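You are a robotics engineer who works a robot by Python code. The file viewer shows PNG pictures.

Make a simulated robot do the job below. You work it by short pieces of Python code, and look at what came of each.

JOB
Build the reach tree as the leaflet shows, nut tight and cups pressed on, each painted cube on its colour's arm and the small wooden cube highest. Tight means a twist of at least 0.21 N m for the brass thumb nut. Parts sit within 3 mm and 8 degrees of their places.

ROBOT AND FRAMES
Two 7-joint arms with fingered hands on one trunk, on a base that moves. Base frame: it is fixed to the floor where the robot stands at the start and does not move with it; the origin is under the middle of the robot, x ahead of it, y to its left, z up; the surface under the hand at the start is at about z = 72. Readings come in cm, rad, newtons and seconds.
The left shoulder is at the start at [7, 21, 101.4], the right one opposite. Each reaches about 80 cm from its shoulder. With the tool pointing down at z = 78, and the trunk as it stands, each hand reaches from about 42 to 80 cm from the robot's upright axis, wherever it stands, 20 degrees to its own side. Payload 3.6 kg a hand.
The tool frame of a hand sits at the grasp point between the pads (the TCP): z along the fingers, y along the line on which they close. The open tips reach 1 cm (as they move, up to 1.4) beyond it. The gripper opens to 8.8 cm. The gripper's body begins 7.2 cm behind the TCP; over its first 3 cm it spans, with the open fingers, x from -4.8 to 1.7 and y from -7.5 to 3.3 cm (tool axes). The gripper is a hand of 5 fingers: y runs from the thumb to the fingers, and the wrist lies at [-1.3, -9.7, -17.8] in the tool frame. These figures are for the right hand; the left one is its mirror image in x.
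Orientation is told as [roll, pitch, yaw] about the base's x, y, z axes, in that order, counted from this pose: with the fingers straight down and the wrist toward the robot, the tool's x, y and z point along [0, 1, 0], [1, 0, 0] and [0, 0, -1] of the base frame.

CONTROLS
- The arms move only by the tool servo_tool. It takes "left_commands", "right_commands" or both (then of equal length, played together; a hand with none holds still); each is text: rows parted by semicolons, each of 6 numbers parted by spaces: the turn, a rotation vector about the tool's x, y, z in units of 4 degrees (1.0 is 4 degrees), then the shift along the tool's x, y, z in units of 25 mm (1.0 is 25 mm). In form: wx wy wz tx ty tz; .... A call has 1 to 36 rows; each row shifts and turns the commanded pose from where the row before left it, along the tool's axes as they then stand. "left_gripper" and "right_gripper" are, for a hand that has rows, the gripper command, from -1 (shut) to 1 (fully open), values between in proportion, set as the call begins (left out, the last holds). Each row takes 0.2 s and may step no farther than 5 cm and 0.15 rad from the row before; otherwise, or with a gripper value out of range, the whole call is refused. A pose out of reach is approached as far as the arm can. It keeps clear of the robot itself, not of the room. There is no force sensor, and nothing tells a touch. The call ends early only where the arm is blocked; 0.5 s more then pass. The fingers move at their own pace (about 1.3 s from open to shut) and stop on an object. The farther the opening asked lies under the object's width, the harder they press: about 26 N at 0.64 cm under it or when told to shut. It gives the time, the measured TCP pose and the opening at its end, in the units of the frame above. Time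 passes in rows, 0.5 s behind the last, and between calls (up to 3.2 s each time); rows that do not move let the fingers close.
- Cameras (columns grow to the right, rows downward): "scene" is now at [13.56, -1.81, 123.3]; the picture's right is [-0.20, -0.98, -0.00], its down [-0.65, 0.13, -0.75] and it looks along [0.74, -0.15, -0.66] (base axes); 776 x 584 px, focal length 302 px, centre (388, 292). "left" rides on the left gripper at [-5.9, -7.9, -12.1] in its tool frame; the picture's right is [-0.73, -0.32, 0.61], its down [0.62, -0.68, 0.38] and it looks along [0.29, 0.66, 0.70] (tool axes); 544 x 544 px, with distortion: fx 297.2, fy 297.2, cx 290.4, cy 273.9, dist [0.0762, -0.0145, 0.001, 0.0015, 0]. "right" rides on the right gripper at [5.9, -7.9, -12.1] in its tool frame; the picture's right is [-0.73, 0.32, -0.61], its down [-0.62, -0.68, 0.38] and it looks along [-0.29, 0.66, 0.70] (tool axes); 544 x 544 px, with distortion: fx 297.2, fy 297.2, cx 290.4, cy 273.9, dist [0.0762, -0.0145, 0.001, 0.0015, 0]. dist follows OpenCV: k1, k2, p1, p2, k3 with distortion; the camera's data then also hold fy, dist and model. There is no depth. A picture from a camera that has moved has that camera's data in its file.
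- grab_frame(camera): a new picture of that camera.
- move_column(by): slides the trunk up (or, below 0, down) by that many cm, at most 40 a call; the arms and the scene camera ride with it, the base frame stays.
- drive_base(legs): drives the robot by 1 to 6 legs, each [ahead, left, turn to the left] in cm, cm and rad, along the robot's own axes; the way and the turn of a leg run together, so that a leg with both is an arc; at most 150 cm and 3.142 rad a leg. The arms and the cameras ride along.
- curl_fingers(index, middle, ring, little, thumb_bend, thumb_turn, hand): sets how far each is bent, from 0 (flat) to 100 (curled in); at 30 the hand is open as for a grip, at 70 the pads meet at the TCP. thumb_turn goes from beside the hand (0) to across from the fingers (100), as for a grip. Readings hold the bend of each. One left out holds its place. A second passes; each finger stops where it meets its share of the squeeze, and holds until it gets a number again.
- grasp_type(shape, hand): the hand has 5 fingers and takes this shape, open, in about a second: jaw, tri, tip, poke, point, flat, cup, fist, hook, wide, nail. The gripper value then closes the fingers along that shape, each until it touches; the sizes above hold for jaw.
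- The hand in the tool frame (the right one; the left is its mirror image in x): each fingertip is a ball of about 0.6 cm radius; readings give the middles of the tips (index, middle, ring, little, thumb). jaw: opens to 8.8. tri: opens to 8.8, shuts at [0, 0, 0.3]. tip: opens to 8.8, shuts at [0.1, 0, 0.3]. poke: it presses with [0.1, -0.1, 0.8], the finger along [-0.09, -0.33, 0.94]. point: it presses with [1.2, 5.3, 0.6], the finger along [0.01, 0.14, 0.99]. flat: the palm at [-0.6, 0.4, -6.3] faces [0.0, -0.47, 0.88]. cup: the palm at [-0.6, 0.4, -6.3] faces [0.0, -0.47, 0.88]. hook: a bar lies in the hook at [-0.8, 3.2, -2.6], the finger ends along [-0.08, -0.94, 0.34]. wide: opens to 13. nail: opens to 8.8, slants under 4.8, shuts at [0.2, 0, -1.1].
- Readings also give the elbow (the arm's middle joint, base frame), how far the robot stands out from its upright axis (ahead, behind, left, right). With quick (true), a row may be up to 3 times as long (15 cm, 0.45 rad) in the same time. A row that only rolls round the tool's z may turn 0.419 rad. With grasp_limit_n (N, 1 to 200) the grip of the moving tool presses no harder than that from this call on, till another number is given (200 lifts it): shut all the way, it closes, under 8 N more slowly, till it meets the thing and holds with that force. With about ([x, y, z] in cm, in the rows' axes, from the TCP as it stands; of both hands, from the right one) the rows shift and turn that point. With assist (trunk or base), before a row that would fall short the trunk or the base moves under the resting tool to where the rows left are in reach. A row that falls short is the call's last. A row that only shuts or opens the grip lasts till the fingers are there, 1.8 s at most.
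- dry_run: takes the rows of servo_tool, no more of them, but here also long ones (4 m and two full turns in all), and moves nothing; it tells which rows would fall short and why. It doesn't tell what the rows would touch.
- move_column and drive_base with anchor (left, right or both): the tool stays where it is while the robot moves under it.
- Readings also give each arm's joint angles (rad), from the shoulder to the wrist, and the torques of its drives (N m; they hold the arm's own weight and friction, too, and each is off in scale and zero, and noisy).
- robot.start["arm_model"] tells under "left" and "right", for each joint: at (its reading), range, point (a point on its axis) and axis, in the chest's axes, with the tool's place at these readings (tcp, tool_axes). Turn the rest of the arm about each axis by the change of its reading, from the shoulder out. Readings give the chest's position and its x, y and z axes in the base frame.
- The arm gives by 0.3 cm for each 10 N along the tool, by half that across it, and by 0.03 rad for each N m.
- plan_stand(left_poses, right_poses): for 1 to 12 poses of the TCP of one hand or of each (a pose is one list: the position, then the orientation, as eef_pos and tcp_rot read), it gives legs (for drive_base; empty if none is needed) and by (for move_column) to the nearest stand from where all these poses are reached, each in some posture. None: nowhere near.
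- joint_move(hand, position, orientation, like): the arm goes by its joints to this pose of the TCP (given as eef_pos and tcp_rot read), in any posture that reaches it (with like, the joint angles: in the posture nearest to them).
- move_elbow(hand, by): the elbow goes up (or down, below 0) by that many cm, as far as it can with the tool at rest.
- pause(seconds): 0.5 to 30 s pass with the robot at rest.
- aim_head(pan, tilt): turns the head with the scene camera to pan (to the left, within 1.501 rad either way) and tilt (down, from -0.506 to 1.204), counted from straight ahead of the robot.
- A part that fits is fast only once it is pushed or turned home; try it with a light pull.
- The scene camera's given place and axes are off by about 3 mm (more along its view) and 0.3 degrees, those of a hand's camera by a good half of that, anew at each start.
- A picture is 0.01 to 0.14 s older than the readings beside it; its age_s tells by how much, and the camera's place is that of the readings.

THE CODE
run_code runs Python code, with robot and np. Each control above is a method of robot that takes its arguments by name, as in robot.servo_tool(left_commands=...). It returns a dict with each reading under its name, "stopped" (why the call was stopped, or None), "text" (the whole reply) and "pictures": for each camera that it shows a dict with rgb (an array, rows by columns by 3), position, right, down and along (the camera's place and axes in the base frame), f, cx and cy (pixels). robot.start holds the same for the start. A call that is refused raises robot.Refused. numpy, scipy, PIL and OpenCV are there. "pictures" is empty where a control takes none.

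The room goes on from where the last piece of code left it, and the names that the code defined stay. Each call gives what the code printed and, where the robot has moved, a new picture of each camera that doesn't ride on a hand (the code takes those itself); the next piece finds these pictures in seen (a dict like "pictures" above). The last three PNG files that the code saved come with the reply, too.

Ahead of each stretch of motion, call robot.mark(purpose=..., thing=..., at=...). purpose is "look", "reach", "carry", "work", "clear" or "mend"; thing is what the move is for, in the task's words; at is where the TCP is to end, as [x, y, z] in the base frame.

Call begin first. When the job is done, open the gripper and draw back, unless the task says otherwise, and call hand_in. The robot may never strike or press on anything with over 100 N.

Request:
begin()

```text
The code runs in /workdir/runs/start0.
clock: 0.0
left_eef_pos: [56.65, 5.53, 101.62]
left_tcp_rot: [0.001, 0.0, 0.0]
left_opening: 8.78
left_shape: jaw
left_bend: [30.0, 30.0, 30.0, 30.0, 30.0, 97.0]
left_fingertips: [[-0.38, 4.87, 0.22], [0.9, 5.0, 0.32], [2.22, 5.02, -0.01], [3.66, 4.8, -1.62], [0.01, -5.06, 0.09]]
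left_joint angles: [2.072, 0.461, -1.67, 1.606, 1.433, -1.412, 1.162]
left_joint torques: [13.94, -0.41, 5.21, -2.35, -0.39, 0.21, -0.01]
left_elbow: [32.46, 32.09, 114.95]
right_eef_pos: [46.05, -33.3, 101.22]
right_tcp_rot: [0.001, 0.0, 0.0]
right_opening: 8.78
right_shape: jaw
right_bend: [30.0, 30.0, 30.0, 30.0, 30.0, 97.0]
right_fingertips: [[0.48, 4.84, 0.2], [-0.91, 4.95, 0.24], [-2.21, 5.0, 0.07], [-3.55, 4.82, -1.59], [0.04, -5.0, 0.09]]
right_joint angles: [2.464, 1.34, -1.958, 2.025, -1.587, 1.414, -2.468]
right_joint torques: [6.71, -7.15, 5.66, -2.5, -0.26, -0.35, -0.05]
right_elbow: [13.82, -50.4, 108.43]
trunk travel left (down, up): [-55.0, 39.0]
robot x, y, heading: [-0.09, -0.04, 0.003]
stands out: [63.0, 26.7, 38.5, 57.3]
chest position: [0.31, -0.08, 101.32]
chest axes: [[1.0, 0.0, -0.0026], [0.0, 1.0, 0.001], [0.0026, -0.001, 1.0]]
head pan, tilt: [-0.201, 0.719]
at 0 s; pictures: scene
```

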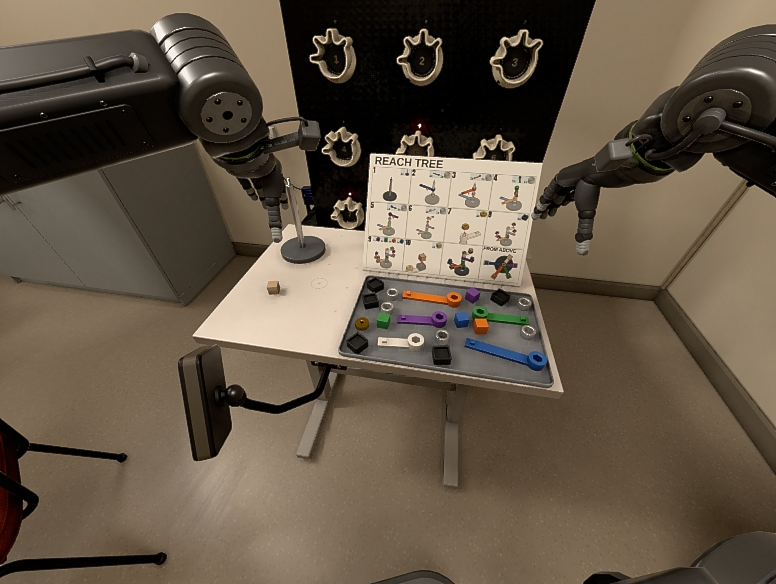

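```python
import numpy as np, cv2, json
from PIL import Image
print(robot.start.keys())
for k,v in robot.start.items():
    if k not in('pictures',): print(k, v)
def save(name,rgb,scale=1,box=None):
    im=Image.fromarray(rgb)
    if box: im=im.crop(box)
    if scale!=1: im=im.resize((int(im.width*scale),int(im.height*scale)),Image.LANCZOS)
    im.save(name)
S=robot.grab_frame(camera='scene')['pictures']['scene']
print({k:v for k,v in S.items() if k!='rgb'})
save('leaf.png',S['rgb'],6,(355,145,555,295))
L=robot.grab_frame(camera='left')['pictures']['left']
R=robot.grab_frame(camera='right')['pictures']['right']
print({k:v for k,v in L.items() if k!='rgb'})
print({k:v for k,v in R.items() if k!='rgb'})
save('l.png',L['rgb'],2);save('r.png',R['rgb'],2)
```

```text
dict_keys(['stopped', 'text', 'clock', 'left_eef_pos', 'left_tcp_rot', 'left_opening', 'left_shape', 'left_bend', 'left_fingertips', 'left_joint angles', 'left_joint torques', 'left_elbow', 'right_eef_pos', 'right_tcp_rot', 'right_opening', 'right_shape', 'right_bend', 'right_fingertips', 'right_joint angles', 'right_joint torques', 'right_elbow', 'trunk travel left (down, up)', 'robot x, y, heading', 'stands out', 'chest position', 'chest axes', 'head pan, tilt', 'pictures', 'arm_model'])
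stopped None
text clock: 0.0
left_eef_pos: [56.65, 5.53, 101.62]
left_tcp_rot: [0.001, 0.0, 0.0]
left_opening: 8.78
left_shape: jaw
left_bend: [30.0, 30.0, 30.0, 30.0, 30.0, 97.0]
left_fingertips: [[-0.38, 4.87, 0.22], [0.9, 5.0, 0.32], [2.22, 5.02, -0.01], [3.66, 4.8, -1.62], [0.01, -5.06, 0.09]]
left_joint angles: [2.072, 0.461, -1.67, 1.606, 1.433, -1.412, 1.162]
left_joint torques: [13.94, -0.41, 5.21, -2.35, -0.39, 0.21, -0.01]
left_elbow: [32.46, 32.09, 114.95]
right_eef_pos: [46.05, -33.3, 101.22]
right_tcp_rot: [0.001, 0.0, 0.0]
right_opening: 8.78
right_shape: jaw
right_bend: [30.0, 30.0, 30.0, 30.0, 30.0, 97.0]
right_fingertips: [[0.48, 4.84, 0.2], [-0.91, 4.95, 0.24], [-2.21, 5.0, 0.07], [-3.55, 4.82, -1.59], [0.04, -5.0, 0.09]]
right_joint angles: [2.464, 1.34, -1.958, 2.025, -1.587, 1.414, -2.468]
right_joint torques: [6.71, -7.15, 5.66, -2.5, -0.26, -0.35, -0.05]
right_elbow: [13.82, -50.4, 108.43]
trunk travel left (down, up): [-55.0, 39.0]
robot x, y, heading: [-0.09, -0.04, 0.003]
stands out: [63.0, 26.7, 38.5, 57.3]
chest position: [0.31, -0.08, 101.32]
chest axes: [[1.0, 0.0, -0.0026], [0.0, 1.0, 0.001], [0.0026, -0.001, 1.0]]
head pan, tilt: [-0.201, 0.719]
clock 0.0
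left_eef_pos [56.65, 5.53, 101.62]
left_tcp_rot [0.001, 0.0, 0.0]
left_opening 8.78
left_shape jaw
left_bend [30.0, 30.0, 30.0, 30.0, 30.0, 97.0]
left_fingertips [[-0.38, 4.87, 0.22], [0.9, 5.0, 0.32], [2.22, 5.02, -0.01], [3.66, 4.8, -1.62], [0.01, -5.06, 0.09]]
left_joint angles [2.072, 0.461, -1.67, 1.606, 1.433, -1.412, 1.162]
left_joint torques [13.94, -0.41, 5.21, -2.35, -0.39, 0.21, -0.01]
left_elbow [32.46, 32.09, 114.95]
right_eef_pos [46.05, -33.3, 101.22]
right_tcp_rot [0.001, 0.0, 0.0]
right_opening 8.78
right_shape jaw
right_bend [30.0, 30.0, 30.0, 30.0, 30.0, 97.0]
right_fingertips [[0.48, 4.84, 0.2], [-0.91, 4.95, 0.24], [-2.21, 5.0, 0.07], [-3.55, 4.82, -1.59], [0.04, -5.0, 0.09]]
right_joint angles [2.464, 1.34, -1.958, 2.025, -1.587, 1.414, -2.468]
right_joint torques [6.71, -7.15, 5.66, -2.5, -0.26, -0.35, -0.05]
right_elbow [13.82, -50.4, 108.43]
trunk travel left (down, up) [-55.0, 39.0]
robot x, y, heading [-0.09, -0.04, 0.003]
stands out [63.0, 26.7, 38.5, 57.3]
chest position [0.31, -0.08, 101.32]
chest axes [[1.0, 0.0, -0.0026], [0.0, 1.0, 0.001], [0.0026, -0.001, 1.0]]
head pan, tilt [-0.201, 0.719]
arm_model {'left': {'at': [2.0724, 0.46147, -1.67098, 1.60535, 1.43344, -1.41215, 1.16204], 'range': [[-1.15192, 2.96706], [-0.40143, 2.56563], [-2.56563, 2.56563], [0.03491, 2.51327], [-2.86234, 2.86234], [-1.41372, 1.41372], [-3.00197, 3.00197]], 'point': [[6.74, 14.34, 0.02], [6.74, 21.13, 0.01], [13.95, 25.24, 3.99], [32.06, 32.21, 13.64], [38.19, 24.98, 15.95], [46.29, 7.04, 18.18], [49.62, 7.04, 13.8]], 'axis': [[0.0, -1.0, 0.001], [-0.4831, 0.0009, 0.8755], [-0.784, -0.4457, -0.4322], [0.4417, 0.0887, -0.8928], [-0.4088, 0.9057, -0.1123], [-0.7306, -0.3985, -0.5545], [-0.6047, 0.0003, 0.7965]], 'slides': [False, False, False, False, False, False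, False], 'tcp': [56.04, 5.77, 0.43], 'tool_axes': [[-0.0007, 1.0, -0.0009], [1.0, 0.0007, 0.0036], [0.0036, -0.0009, -1.0]]}, 'right': {'at': [2.46388, 1.34129, -1.95826, 2.02493, -1.58581, 1.41354, -2.46755], 'range': [[-1.15192, 2.96706], [-0.40143, 2.56563], [-2.56563, 2.56563], [0.03491, 2.51327], [-2.86234, 2.86234], [-1.41372, 1.41372], [-3.00197, 3.00197]], 'point': [[6.74, -14.13, 0.05], [6.74, -20.92, 0.05], [8.05, -29.88, 1.7], [13.6, -50.18, 6.89], [21.68, -46.7, 11.14], [35.72, -34.49, 17.91], [39.05, -34.49, 13.53]], 'axis': [[0.0, -1.0, 0.001], [0.7806, -0.0006, -0.625], [0.1422, -0.9736, 0.1786], [-0.4928, 0.0869, 0.8658], [0.709, 0.6169, 0.3417], [-0.497, 0.7809, -0.3785], [0.6051, -0.0007, -0.7961]], 'slides': [False, False, False, False, False, False, False], 'tcp': [45.48, -33.25, 0.17], 'tool_axes': [[-0.0002, 1.0, -0.0011], [1.0, 0.0002, 0.0042], [0.0042, -0.0011, -1.0]]}}
{'position': array([ 13.56,  -1.81, 123.3 ]), 'right': array([-1.998e-01, -9.798e-01, -5.000e-04]), 'down': array([-0.6477,  0.1325, -0.7503]), 'along': array([ 0.7353, -0.1496, -0.6611]), 'f': 302.3, 'cx': 388.0, 'cy': 292.0, 'age_s': 0.043}
{'position': array([ 48.52,  -0.43, 113.58]), 'right': array([-0.3243, -0.7255, -0.6069]), 'down': array([-0.6818,  0.624 , -0.3816]), 'along': array([ 0.6557,  0.29  , -0.6971]), 'f': 297.2, 'cx': 290.4, 'cy': 273.9, 'fy': 297.2, 'dist': array([ 0.0762, -0.0145,  0.001 ,  0.0015,  0.    ]), 'model': 'radial', 'age_s': 0.036}
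{'position': array([ 38.14, -27.55, 113.42]), 'right': array([ 0.3235, -0.7264,  0.6063]), 'down': array([-0.6813, -0.6235, -0.3834]), 'along': array([ 0.6566, -0.2891, -0.6967]), 'f': 297.2, 'cx': 290.4, 'cy': 273.9, 'fy': 297.2, 'dist': array([ 0.0762, -0.0145,  0.001 ,  0.0015,  0.    ]), 'model': 'radial', 'age_s': 0.034}
at 0 s; pictures: leaf.png, l.png, r.png
```

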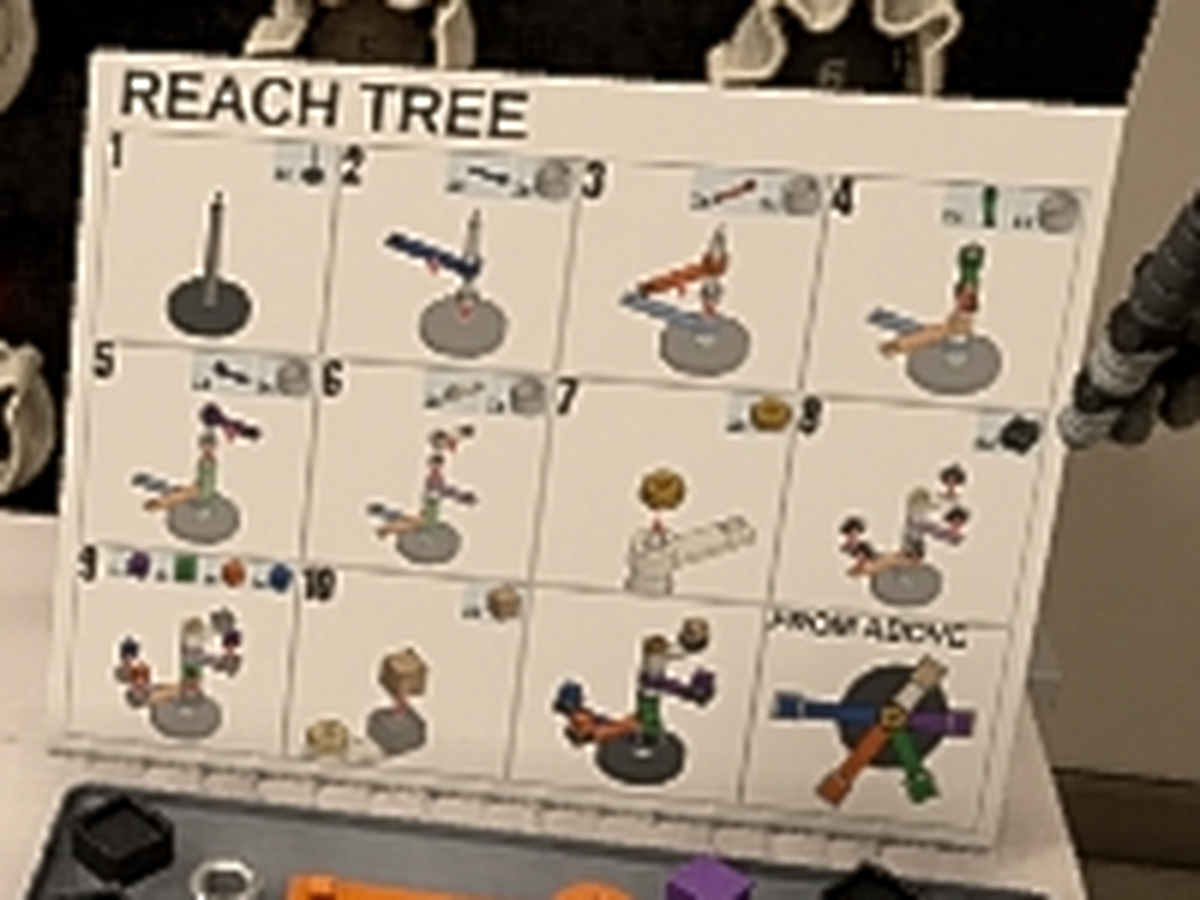

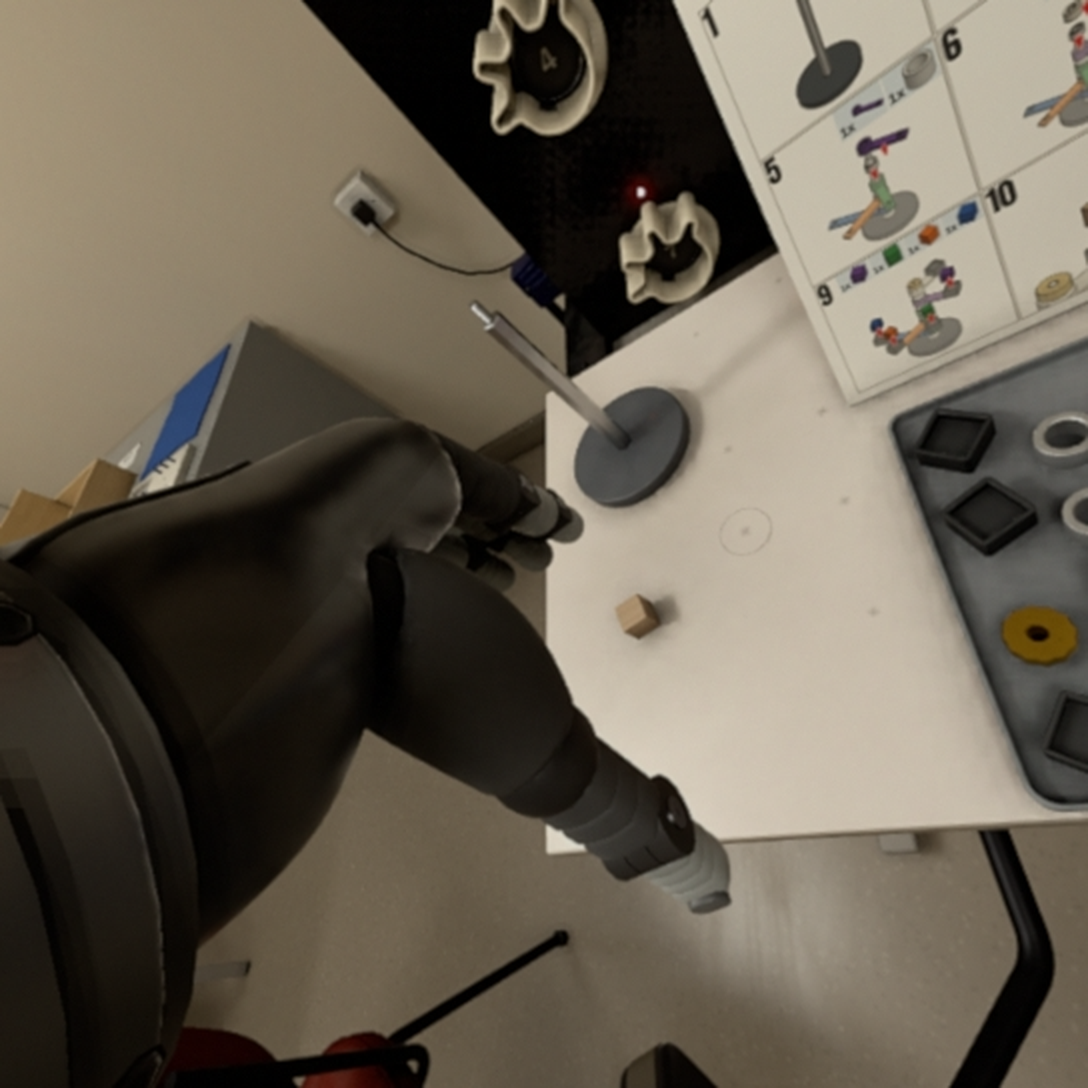

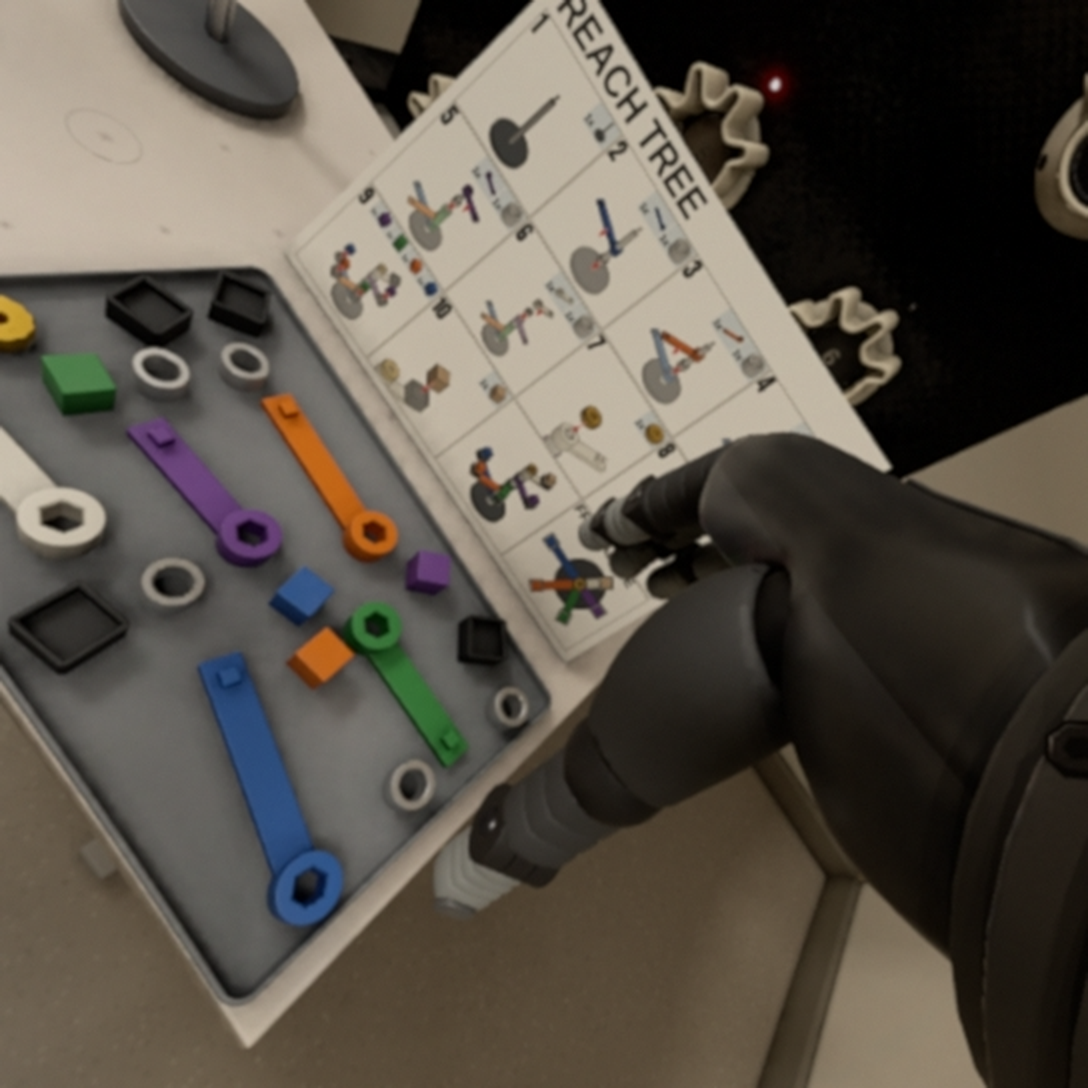

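```python
def avg(cam,n=6):
    ps=[robot.grab_frame(camera=cam)['pictures'][cam] for _ in range(n)]
    p=dict(ps[0]); 
    d=np.abs(ps[0]['rgb'].astype(float)-ps[1]['rgb']).mean()
    p['rgb']=np.mean([q['rgb'].astype(float) for q in ps],0).round().astype(np.uint8)
    return p,d
S,d=avg('scene');print(d)
L,d=avg('left');print(d)
R,d=avg('right');print(d)
S0,L0,R0=S,L,R
save('a.png',S['rgb'],5,(330,262,570,402))
save('b.png',S['rgb'],6,(230,160,380,310))
save('c.png',L['rgb'],5,(330,0,544,220))
```

```text
0.7842686414348256
1.033802353662053
11.51508997440888
at 0 s; pictures: a.png, b.png, c.png
```

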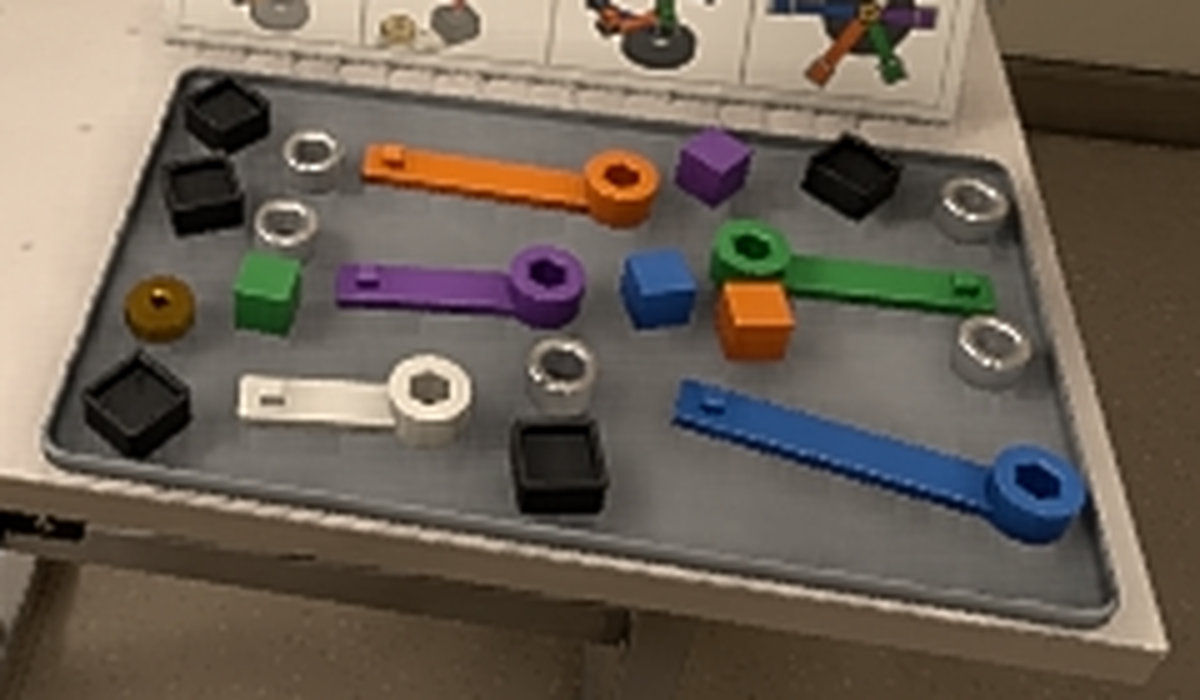

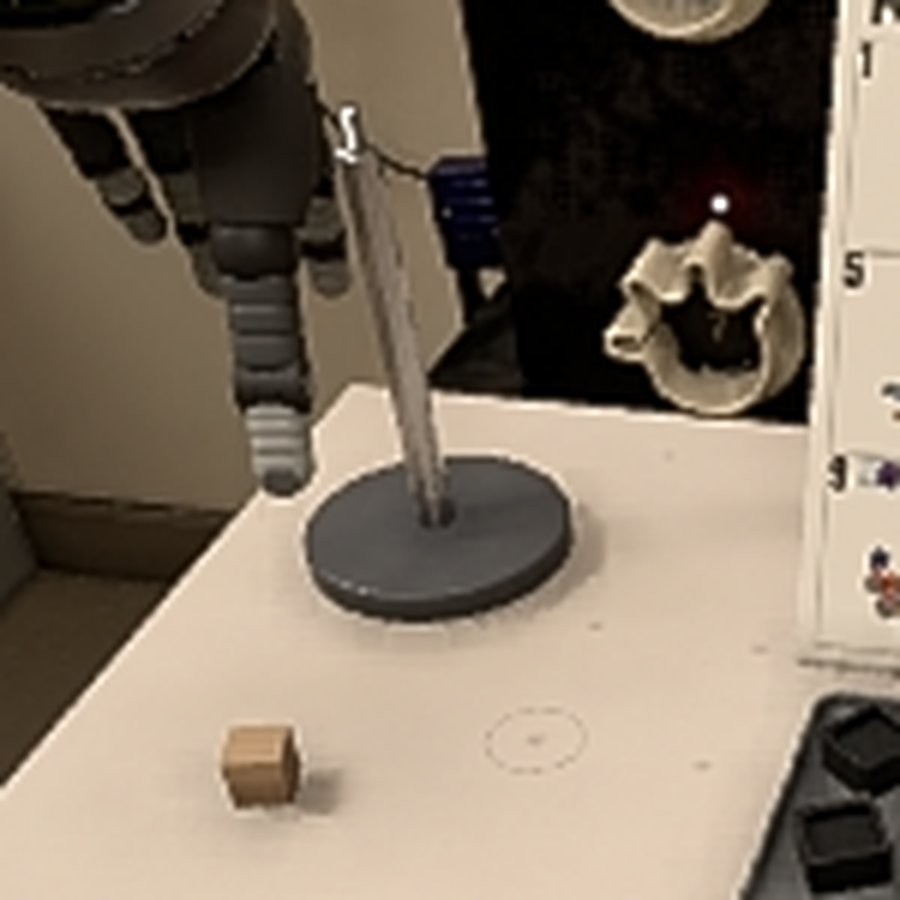

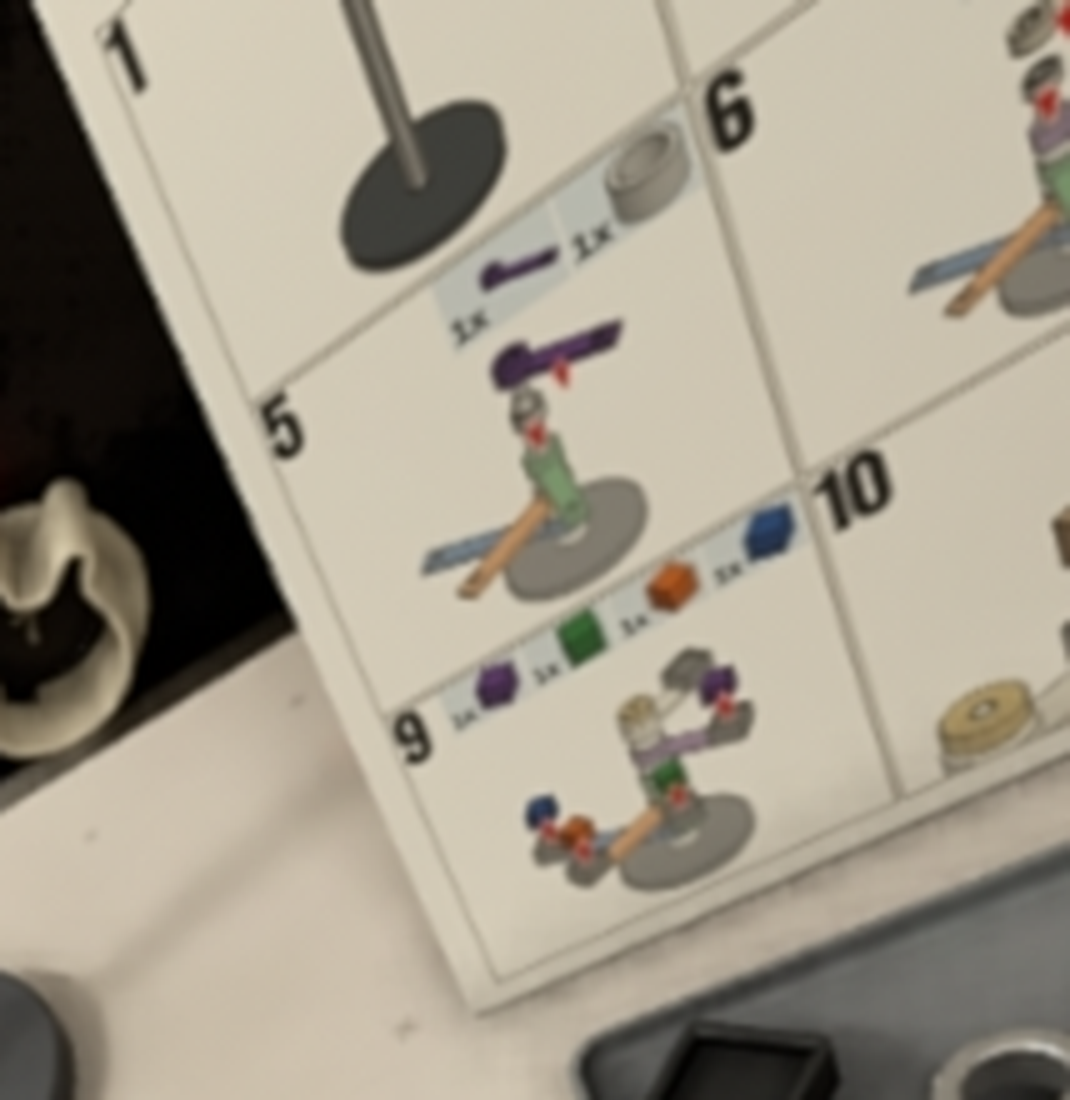

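```python
from scipy.spatial.transform import Rotation as Rot
def camR(p): 
    M=np.stack([p['right'],p['down'],p['along']],0).astype(float)
    U,_,Vt=np.linalg.svd(M); return U@Vt
def camK(p): return np.array([[p['f'],0,p['cx']],[0,p.get('fy',p['f']),p['cy']],[0,0,1.]])
def proj(p,X):
    X=np.asarray(X,float); sh=X.shape[:-1]; X=X.reshape(-1,3)
    c=(X-p['position'])@camR(p).T
    z=np.maximum(c[:,2],1e-3)
    x=c[:,0]/z;y=c[:,1]/z
    if 'dist' in p:
        k1,k2,p1,p2,k3=p['dist'];r2=x*x+y*y
        r2c=np.minimum(r2,3.0)
        f=1+k1*r2c+k2*r2c**2+k3*r2c**3
        x,y=x*f+2*p1*x*y+p2*(r2+2*x*x), y*f+p1*(r2+2*y*y)+2*p2*x*y
    return np.stack([p['f']*x+p['cx'],p.get('fy',p['f'])*y+p['cy']],-1).reshape(sh+(2,))
def ray(p,uv):
    uv=np.asarray(uv,float).reshape(-1,1,2)
    d=np.asarray(p.get('dist',np.zeros(5)),float)
    n=cv2.undistortPointsIter(uv,camK(p),d,None,None,(cv2.TERM_CRITERIA_COUNT|cv2.TERM_CRITERIA_EPS,50,1e-9)).reshape(-1,2)
    v=np.c_[n,np.ones(len(n))]@camR(p)
    v/=np.linalg.norm(v,axis=1,keepdims=True)
    return v[0] if len(v)==1 else v
def onz(p,uv,z):
    v=ray(p,uv); t=(z-p['position'][2])/v[...,2]
    return p['position']+v*np.asarray(t)[...,None]
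def tri(*obs):
    A=np.zeros((3,3));b=np.zeros(3)
    for p,uv in obs:
        v=ray(p,uv);M=np.eye(3)-np.outer(v,v);A+=M;b+=M@p['position']
    X=np.linalg.solve(A,b)
    return X,[np.round(proj(p,X)-uv,2) for p,uv in obs]
def topview(p,z,x0,x1,y0,y1,res=20,grid=0,interp=cv2.INTER_CUBIC):
    # picture: up=+x, left=+y
    xs=x1-(np.arange(int((x1-x0)*res))+.5)/res; ys=y1-(np.arange(int((y1-y0)*res))+.5)/res
    X=np.stack(list(np.meshgrid(xs,ys,indexing='ij'))+[np.full((len(xs),len(ys)),z)],-1)
    uv=proj(p,X).astype(np.float32)
    im=cv2.remap(p['rgb'],uv[...,0],uv[...,1],interp)
    if grid:
        for x in np.arange(np.ceil(x0/grid)*grid,x1,grid):
            r=int(round((x1-x)*res-.5)); ov=im.copy(); cv2.line(ov,(0,r),(im.shape[1],r),(0,255,255),1); im=cv2.addWeighted(ov,.35,im,.65,0); cv2.putText(im,f'{x:g}',(2,r-2),0,.45,(255,0,0),1)
        for y in np.arange(np.ceil(y0/grid)*grid,y1,grid):
            c=int(round((y1-y)*res-.5)); ov=im.copy(); cv2.line(ov,(c,0),(c,im.shape[0]),(0,255,255),1); im=cv2.addWeighted(ov,.35,im,.65,0); cv2.putText(im,f'{y:g}',(c+2,12),0,.45,(255,0,0),1)
    return im
print(tri((S,(230+536/6-.5,160+740/6-.5)),(L,(746/2-.5,531/2-.5)),(R,(104/2-.5,136/2-.5))))
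print(tri((S,(230+350/6-.5,160+384/6-.5)),(L,(547/2-.5,393/2-.5))))
print(tri((S,(330+1166/5-.5,262+650/5-.5)),(R,(248/2-.5,1046/2-.5))))
print(tri((S,(193,337)),(L,(547/2-.5,853/2-.5))))
print('posttop',tri((S,(230+348/6-.5,160+108/6-.5)),(L,(475/2-.5,305/2-.5))))
print('postbase',tri((S,(230+437/6-.5,160+520/6-.5)),(L,(622/2-.5,441/2-.5))))
save('a.png',topview(S,72,35,90,-45,30,16,5))
save('b.png',topview(R,72,35,90,-45,30,16,5))
save('c.png',topview(L,72,35,90,-45,30,16,5))
```

```text
(array([77.36797989,  3.3909707 , 72.07920149]), [array([1.83, 0.83]), array([-2.3 ,  0.09]), array([-1.14, -1.48])])
(array([110.36506532,  12.43371917,  72.99531044]), [array([1.84, 0.34]), array([-2.15,  1.2 ])])
(array([ 36.49389071, -39.86934471,  71.96905148]), [array([0.48, 0.13]), array([-0.17, -0.92])])
(array([65.02848523, 31.72250078, 71.36472216]), [array([0.94, 0.35]), array([-1.19,  0.27])])
posttop (array([91.02898542,  7.10853698, 95.16734693]), [array([1.92, 0.93]), array([-3.24,  0.86])])
postbase (array([92.78967789,  7.435375  , 74.52943694]), [array([1.31, 0.04]), array([-1.58,  1.11])])
at 0 s; pictures: a.png, b.png, c.png
```

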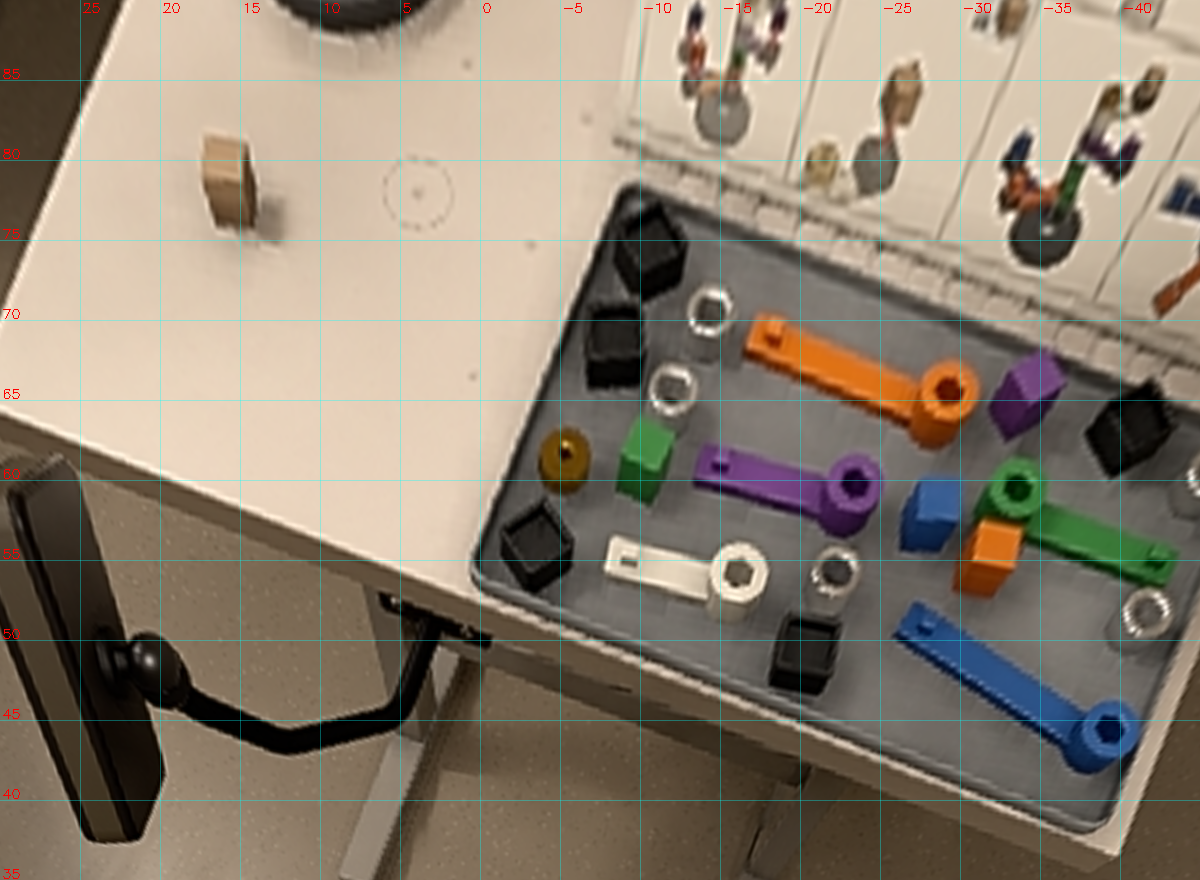

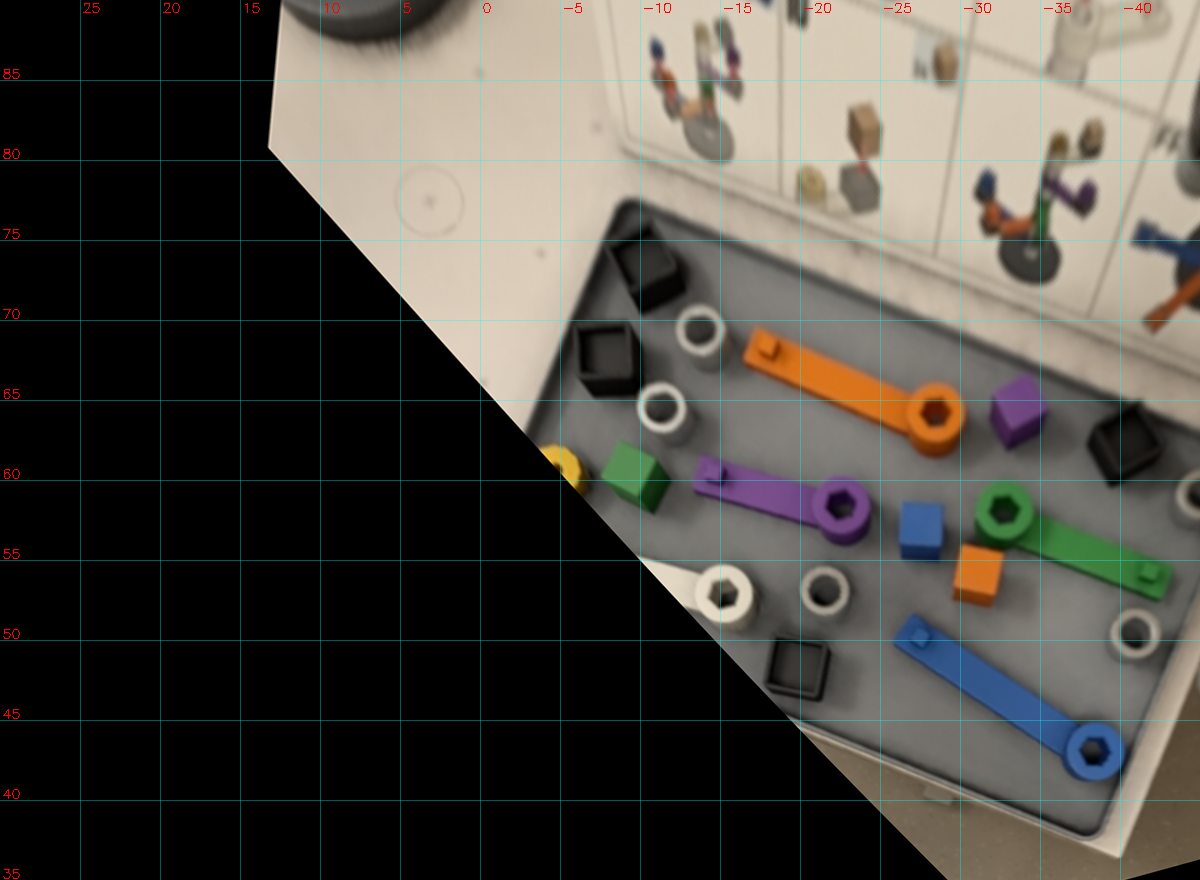

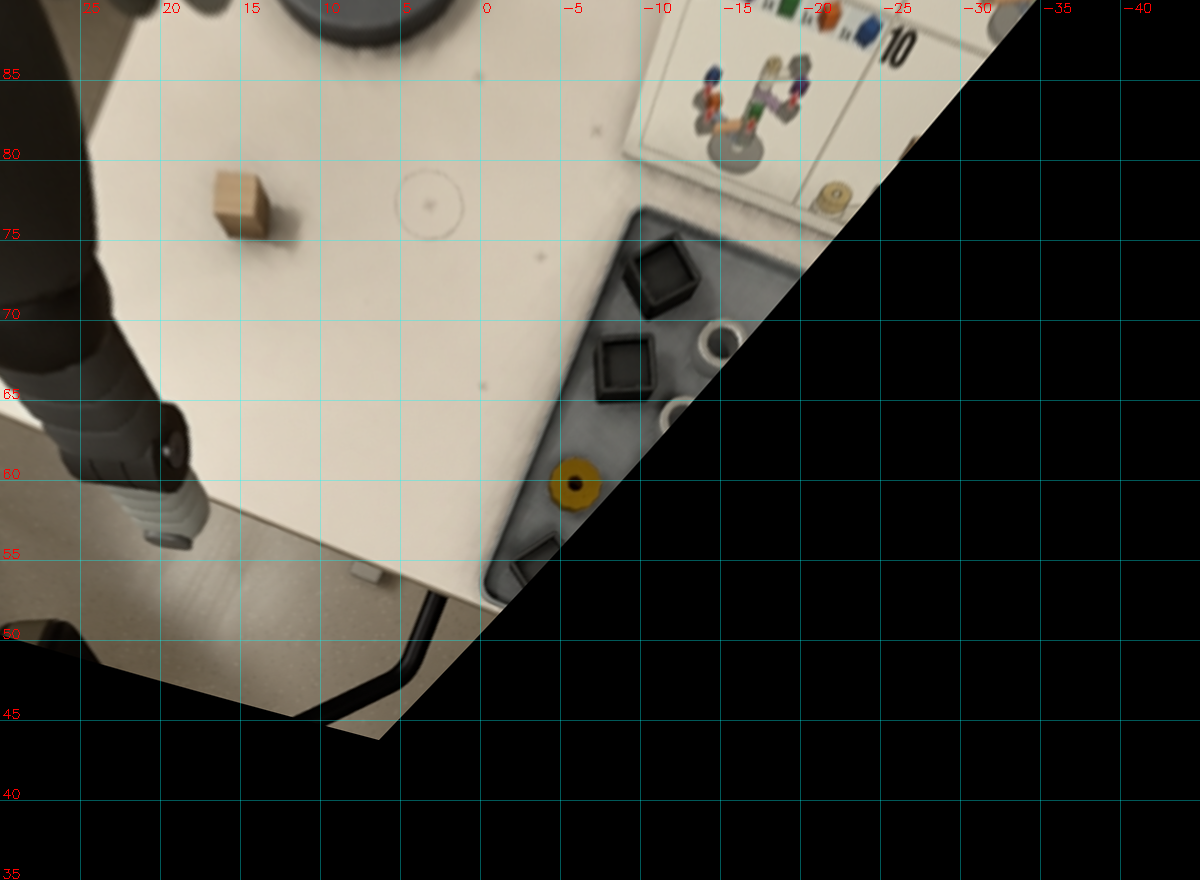

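```python
import time
save('a.png',S['rgb'],4,(160,320,480,500))
save('b.png',L['rgb'],4,(260,380,544,544))
# leaflet plane
c_tl=tri((S,(355+92/6-.5,145+52/6-.5)),(R,(577/2,-15)))
c_bl=tri((S,(355+50/6-.5,145+750/6-.5)),(R,(288/2-.5,256/2-.5)),(L,(852/2-.5,405/2-.5)))
c_br=tri((S,(355+992/6-.5,145+848/6-.5)),(R,(568/2-.5,662/2-.5)))
c_tr=tri((S,(355+1128/6-.5,145+108/6-.5)),(R,(891/2-.5,467/2-.5)))
print(c_tl,c_bl,c_br,c_tr,sep='\n')
def planeview(p,O,ex,ey,w,h,res):
    a=(np.arange(int(w*res))+.5)/res;b=(np.arange(int(h*res))+.5)/res
    X=O+a[None,:,None]*ex+b[:,None,None]*ey
    uv=proj(p,X).astype(np.float32)
    return cv2.remap(p['rgb'],uv[...,0],uv[...,1],cv2.INTER_CUBIC)
bl,br,tr=c_bl[0],c_br[0],c_tr[0]
ex=(br-bl)/np.linalg.norm(br-bl);ey=(br-tr)/np.linalg.norm(br-tr)
w,h=np.linalg.norm(br-bl),np.linalg.norm(br-tr);print(w,h,ex,ey)
LEAF=(bl-ey*h,ex,ey,w,h)
save('c.png',planeview(R,*LEAF,32))
for uv in [(303,458),(451,487)]: print(onz(S,uv,2))
for uv in [(420,571),(371,583),(455,583)]: print([onz(S,uv,z).round(1) for z in (10,20,30)])
```

```text
(array([ 97.72594448, -14.00935262,  97.56606057]), [array([-0.  ,  0.94]), array([ 1.13, -1.55])])
(array([80.71004576, -8.83274422, 72.10169726]), [array([1.81, 0.95]), array([-1.28, -1.59]), array([-2.43, -0.33])])
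(array([ 65.926624  , -48.08183778,  71.89451654]), [array([1.03, 0.55]), array([-0.23, -1.64])])
(array([ 82.67712873, -55.53328432,  97.25825936]), [array([-0.14,  0.97]), array([ 1.35, -0.89])])
41.94143330990543 31.295733171833263 [-0.35247774 -0.93580716 -0.00493976] [-0.53523286  0.23809784 -0.8104537 ]
[62.82544415 20.64916516  2.        ]
[ 42.77494174 -30.23265626   2.        ]
[array([ 23.3, -12.8,  10. ]), array([ 22.4, -11.8,  20. ]), array([ 21.6, -10.8,  30. ])]
[array([23.6,  0.9, 10. ]), array([22.7,  0.7, 20. ]), array([21.9,  0.4, 30. ])]
[array([ 19.1, -21.4,  10. ]), array([ 18.6, -19.7,  20. ]), array([ 18.1, -17.9,  30. ])]
at 0 s; pictures: a.png, b.png, c.png
```

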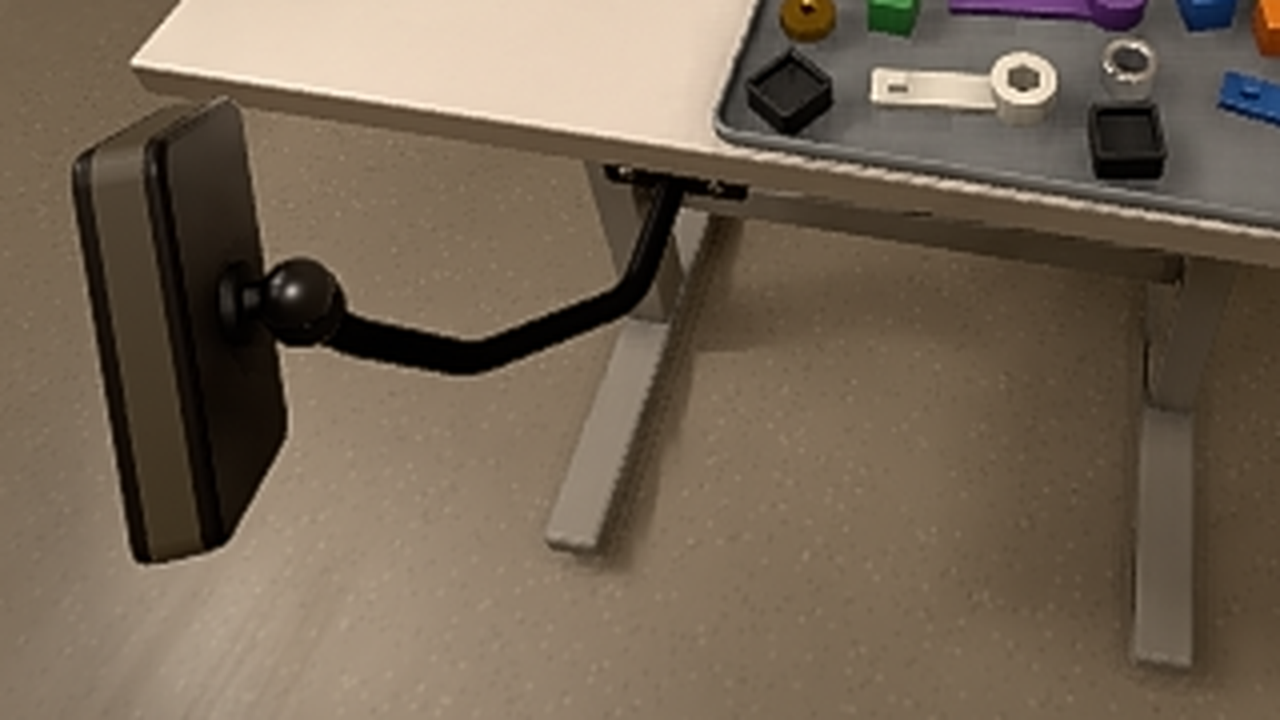

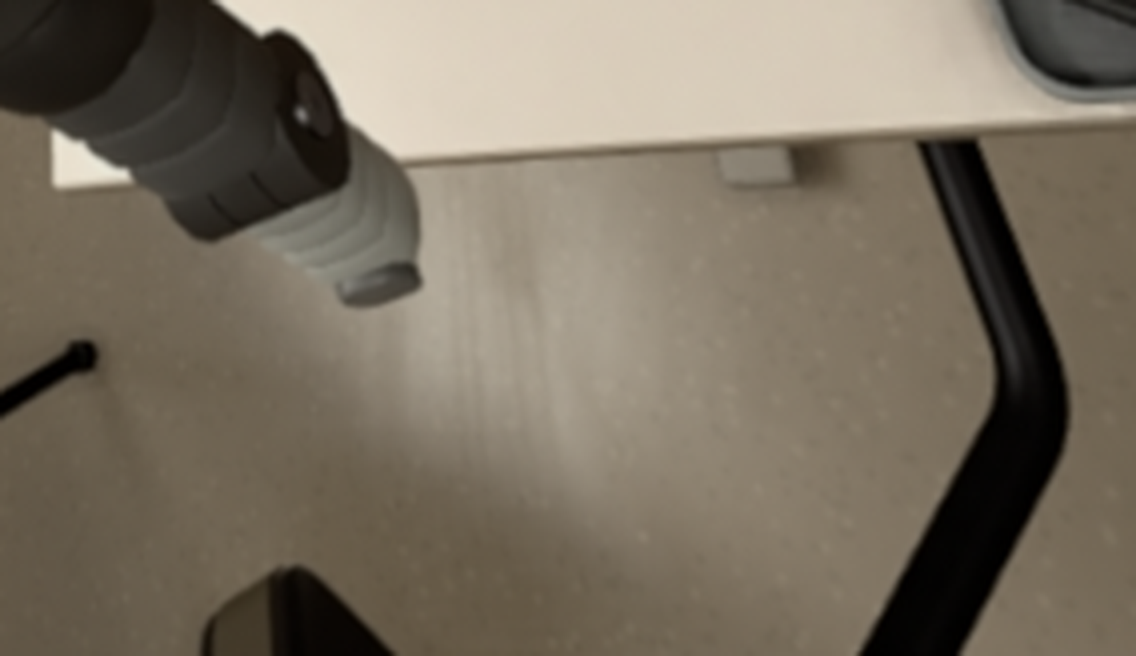

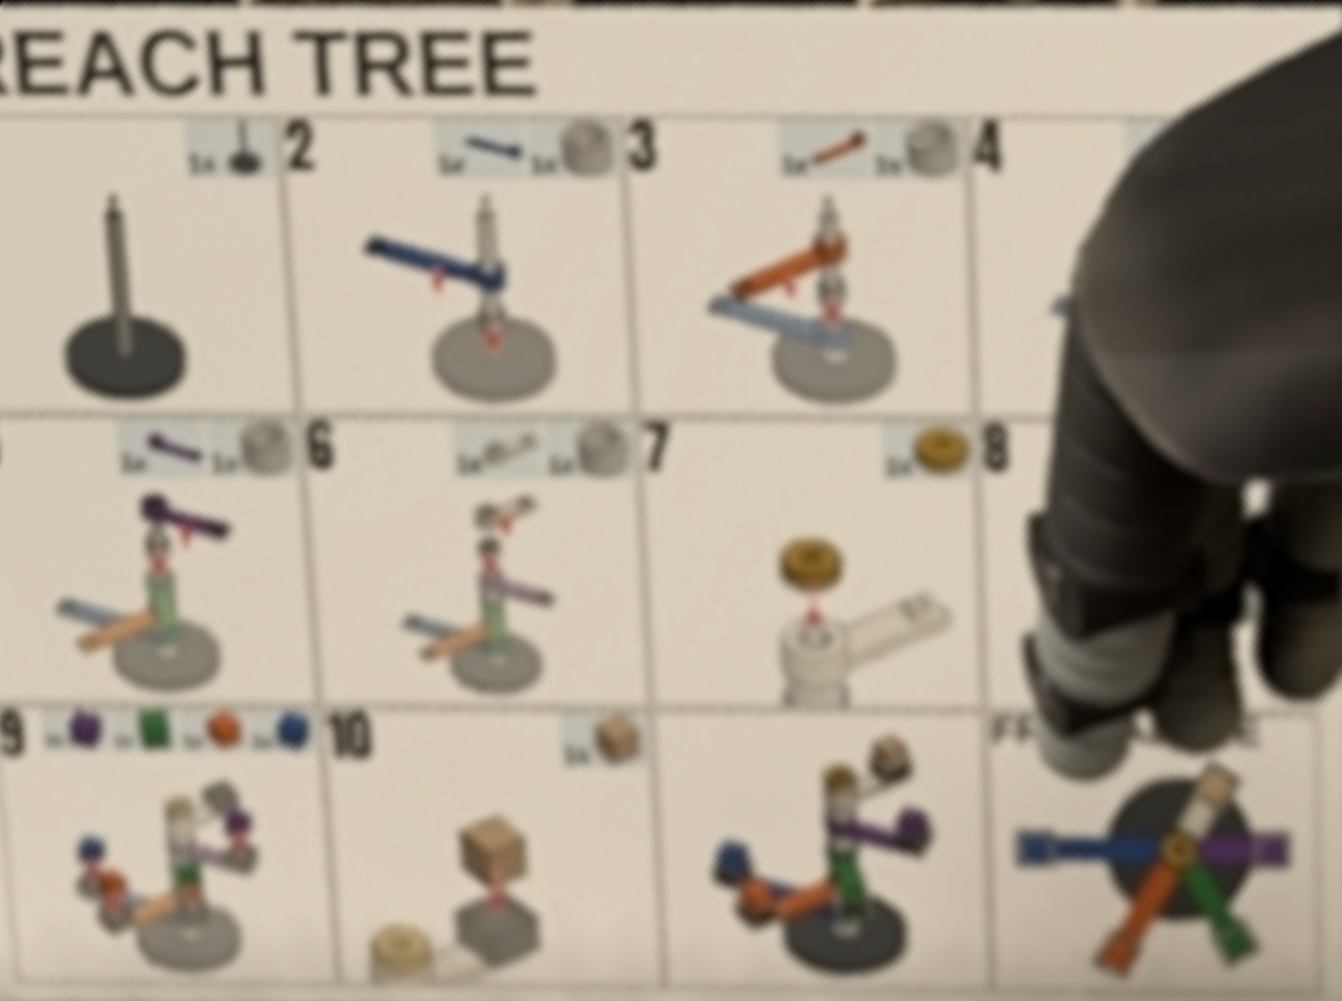

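```python
print(tri((S,(160+228/4-.5,320+98/4-.5)),(L,(260+292/4-.5,380+567/4-.5))))
print(tri((S,(160+628/4-.5,320+295/4-.5)),(L,(260+1032/4-.5,380+400/4-.5))))
print(tri((S,(303,456)),(L,(260+757/4-.5,380+180/4-.5))))
for z in (75,80,85,90):
    print(z,[onz(S,(160+a/4,320+b/4),z).round(1) for a,b in [(228,98),(150,140),(75,160),(145,560),(222,545),(288,430),(302,298),(465,358)]])
AM=robot.start['arm_model']
B0=np.array([[0,1,0],[1,0,0],[0,0,-1.]]).T   # columns: tool axes at zero rpy
def rpy2R(r): return Rot.from_euler('xyz',r).as_matrix()@B0
def R2rpy(Rm): return Rot.from_matrix(Rm@B0.T).as_euler('xyz')
def rodr(a,t):
    K=np.array([[0,-a[2],a[1]],[a[2],0,-a[0]],[-a[1],a[0],0]]);return np.eye(3)+np.sin(t)*K+(1-np.cos(t))*K@K
class Arm:
    def __init__(s,m):
        s.q0=np.array(m['at']);s.rng=np.array(m['range']);s.P=np.array(m['point']);s.A=np.array(m['axis']);s.A/=np.linalg.norm(s.A,axis=1,keepdims=True)
        s.t=np.array(m['tcp']);U,_,Vt=np.linalg.svd(np.array(m['tool_axes']).T);s.R=U@Vt
    def fk(s,q):
        Rm=np.eye(3);t=np.zeros(3);Ps=[];As=[]
        for i in range(7):
            Ps.append(Rm@s.P[i]+t);As.append(Rm@s.A[i])
            Ri=rodr(s.A[i],q[i]-s.q0[i]);t=t+Rm@(s.P[i]-Ri@s.P[i]);Rm=Rm@Ri
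        return Rm@s.t+t,Rm@s.R,np.array(Ps),np.array(As)
    def ik(s,p,Rt,q,it=60,marg=0.03,center=0.0):
        q=np.array(q,float);lo=s.rng[:,0]+marg;hi=s.rng[:,1]-marg;q=np.clip(q,lo,hi)
        for k in range(it):
            t,Rm,Ps,As=s.fk(q)
            e=np.r_[(p-t)/20,cv2.Rodrigues(Rt@Rm.T)[0].ravel()]
            if np.abs(e).max()<3e-4: break
            J=np.r_[np.cross(As,t-Ps).T/20,As.T]
            free=np.ones(7,bool)
            for _ in range(3):
                Jf=J*free;dq=Jf.T@np.linalg.solve(Jf@Jf.T+2e-3*np.eye(6),e)
                bad=((q<=lo+1e-6)&(dq<0))|((q>=hi-1e-6)&(dq>0))
                if not bad.any():break
                free&=~bad
            m=np.abs(dq).max()
            if m>0.4:dq*=0.4/m
            q=np.clip(q+dq,lo,hi)
        return q,np.linalg.norm(e[:3])*20,np.linalg.norm(e[3:])
ARM={h:Arm(AM[h]) for h in('left','right')}
for h in ARM:
    a=ARM[h];print(h,np.linalg.norm(a.P[1]-a.P[3]),np.linalg.norm(a.P[3]-a.P[5]),a.R.T@(a.P[5]-a.t),a.R.T@a.A[6])
```

```text
(array([50.52117876, 19.3327615 , 83.39937604]), [array([3.04, 0.79]), array([-4.96,  1.69])])
(array([47.83243911,  5.60195242, 67.99473514]), [array([ 1.31, -0.17]), array([-2.33,  1.07])])
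(array([62.95349157, 20.23875589,  3.39658367]), [array([ 0.43, -0.06]), array([-0.48,  0.23])])
75 [array([58.5, 24.3, 75. ]), array([56.5, 27.5, 75. ]), array([55.9, 30.7, 75. ]), array([36.1, 22.6, 75. ]), array([36., 20., 75.]), array([40.1, 18.3, 75. ]), array([46.1, 18.8, 75. ]), array([41.8, 11.6, 75. ])]
80 [array([53.8, 21.6, 80. ]), array([52. , 24.4, 80. ]), array([51.6, 27.3, 80. ]), array([33.7, 20.1, 80. ]), array([33.7, 17.7, 80. ]), array([37.4, 16.2, 80. ]), array([42.7, 16.6, 80. ]), array([38.9, 10.2, 80. ])]
85 [array([49.2, 18.9, 85. ]), array([47.6, 21.4, 85. ]), array([47.2, 24. , 85. ]), array([31.4, 17.6, 85. ]), array([31.4, 15.4, 85. ]), array([34.6, 14.1, 85. ]), array([39.4, 14.5, 85. ]), array([36. ,  8.8, 85. ])]
90 [array([44.5, 16.2, 90. ]), array([43.2, 18.4, 90. ]), array([42.8, 20.6, 90. ]), array([29.1, 15. , 90. ]), array([29.1, 13.2, 90. ]), array([31.9, 12.1, 90. ]), array([36. , 12.4, 90. ]), array([33. ,  7.4, 90. ])]
left 30.81632197391506 29.2683002581291 [  1.26081108  -9.68514943 -17.78612201] [ 4.45854935e-06 -6.01806198e-01 -7.98642160e-01]
right 30.82195321520036 29.273040498041876 [ -1.25759106  -9.68565924 -17.77946202] [5.64176365e-05 6.01774565e-01 7.98665994e-01]
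at 0 s; pictures: none, as the robot has not moved
```

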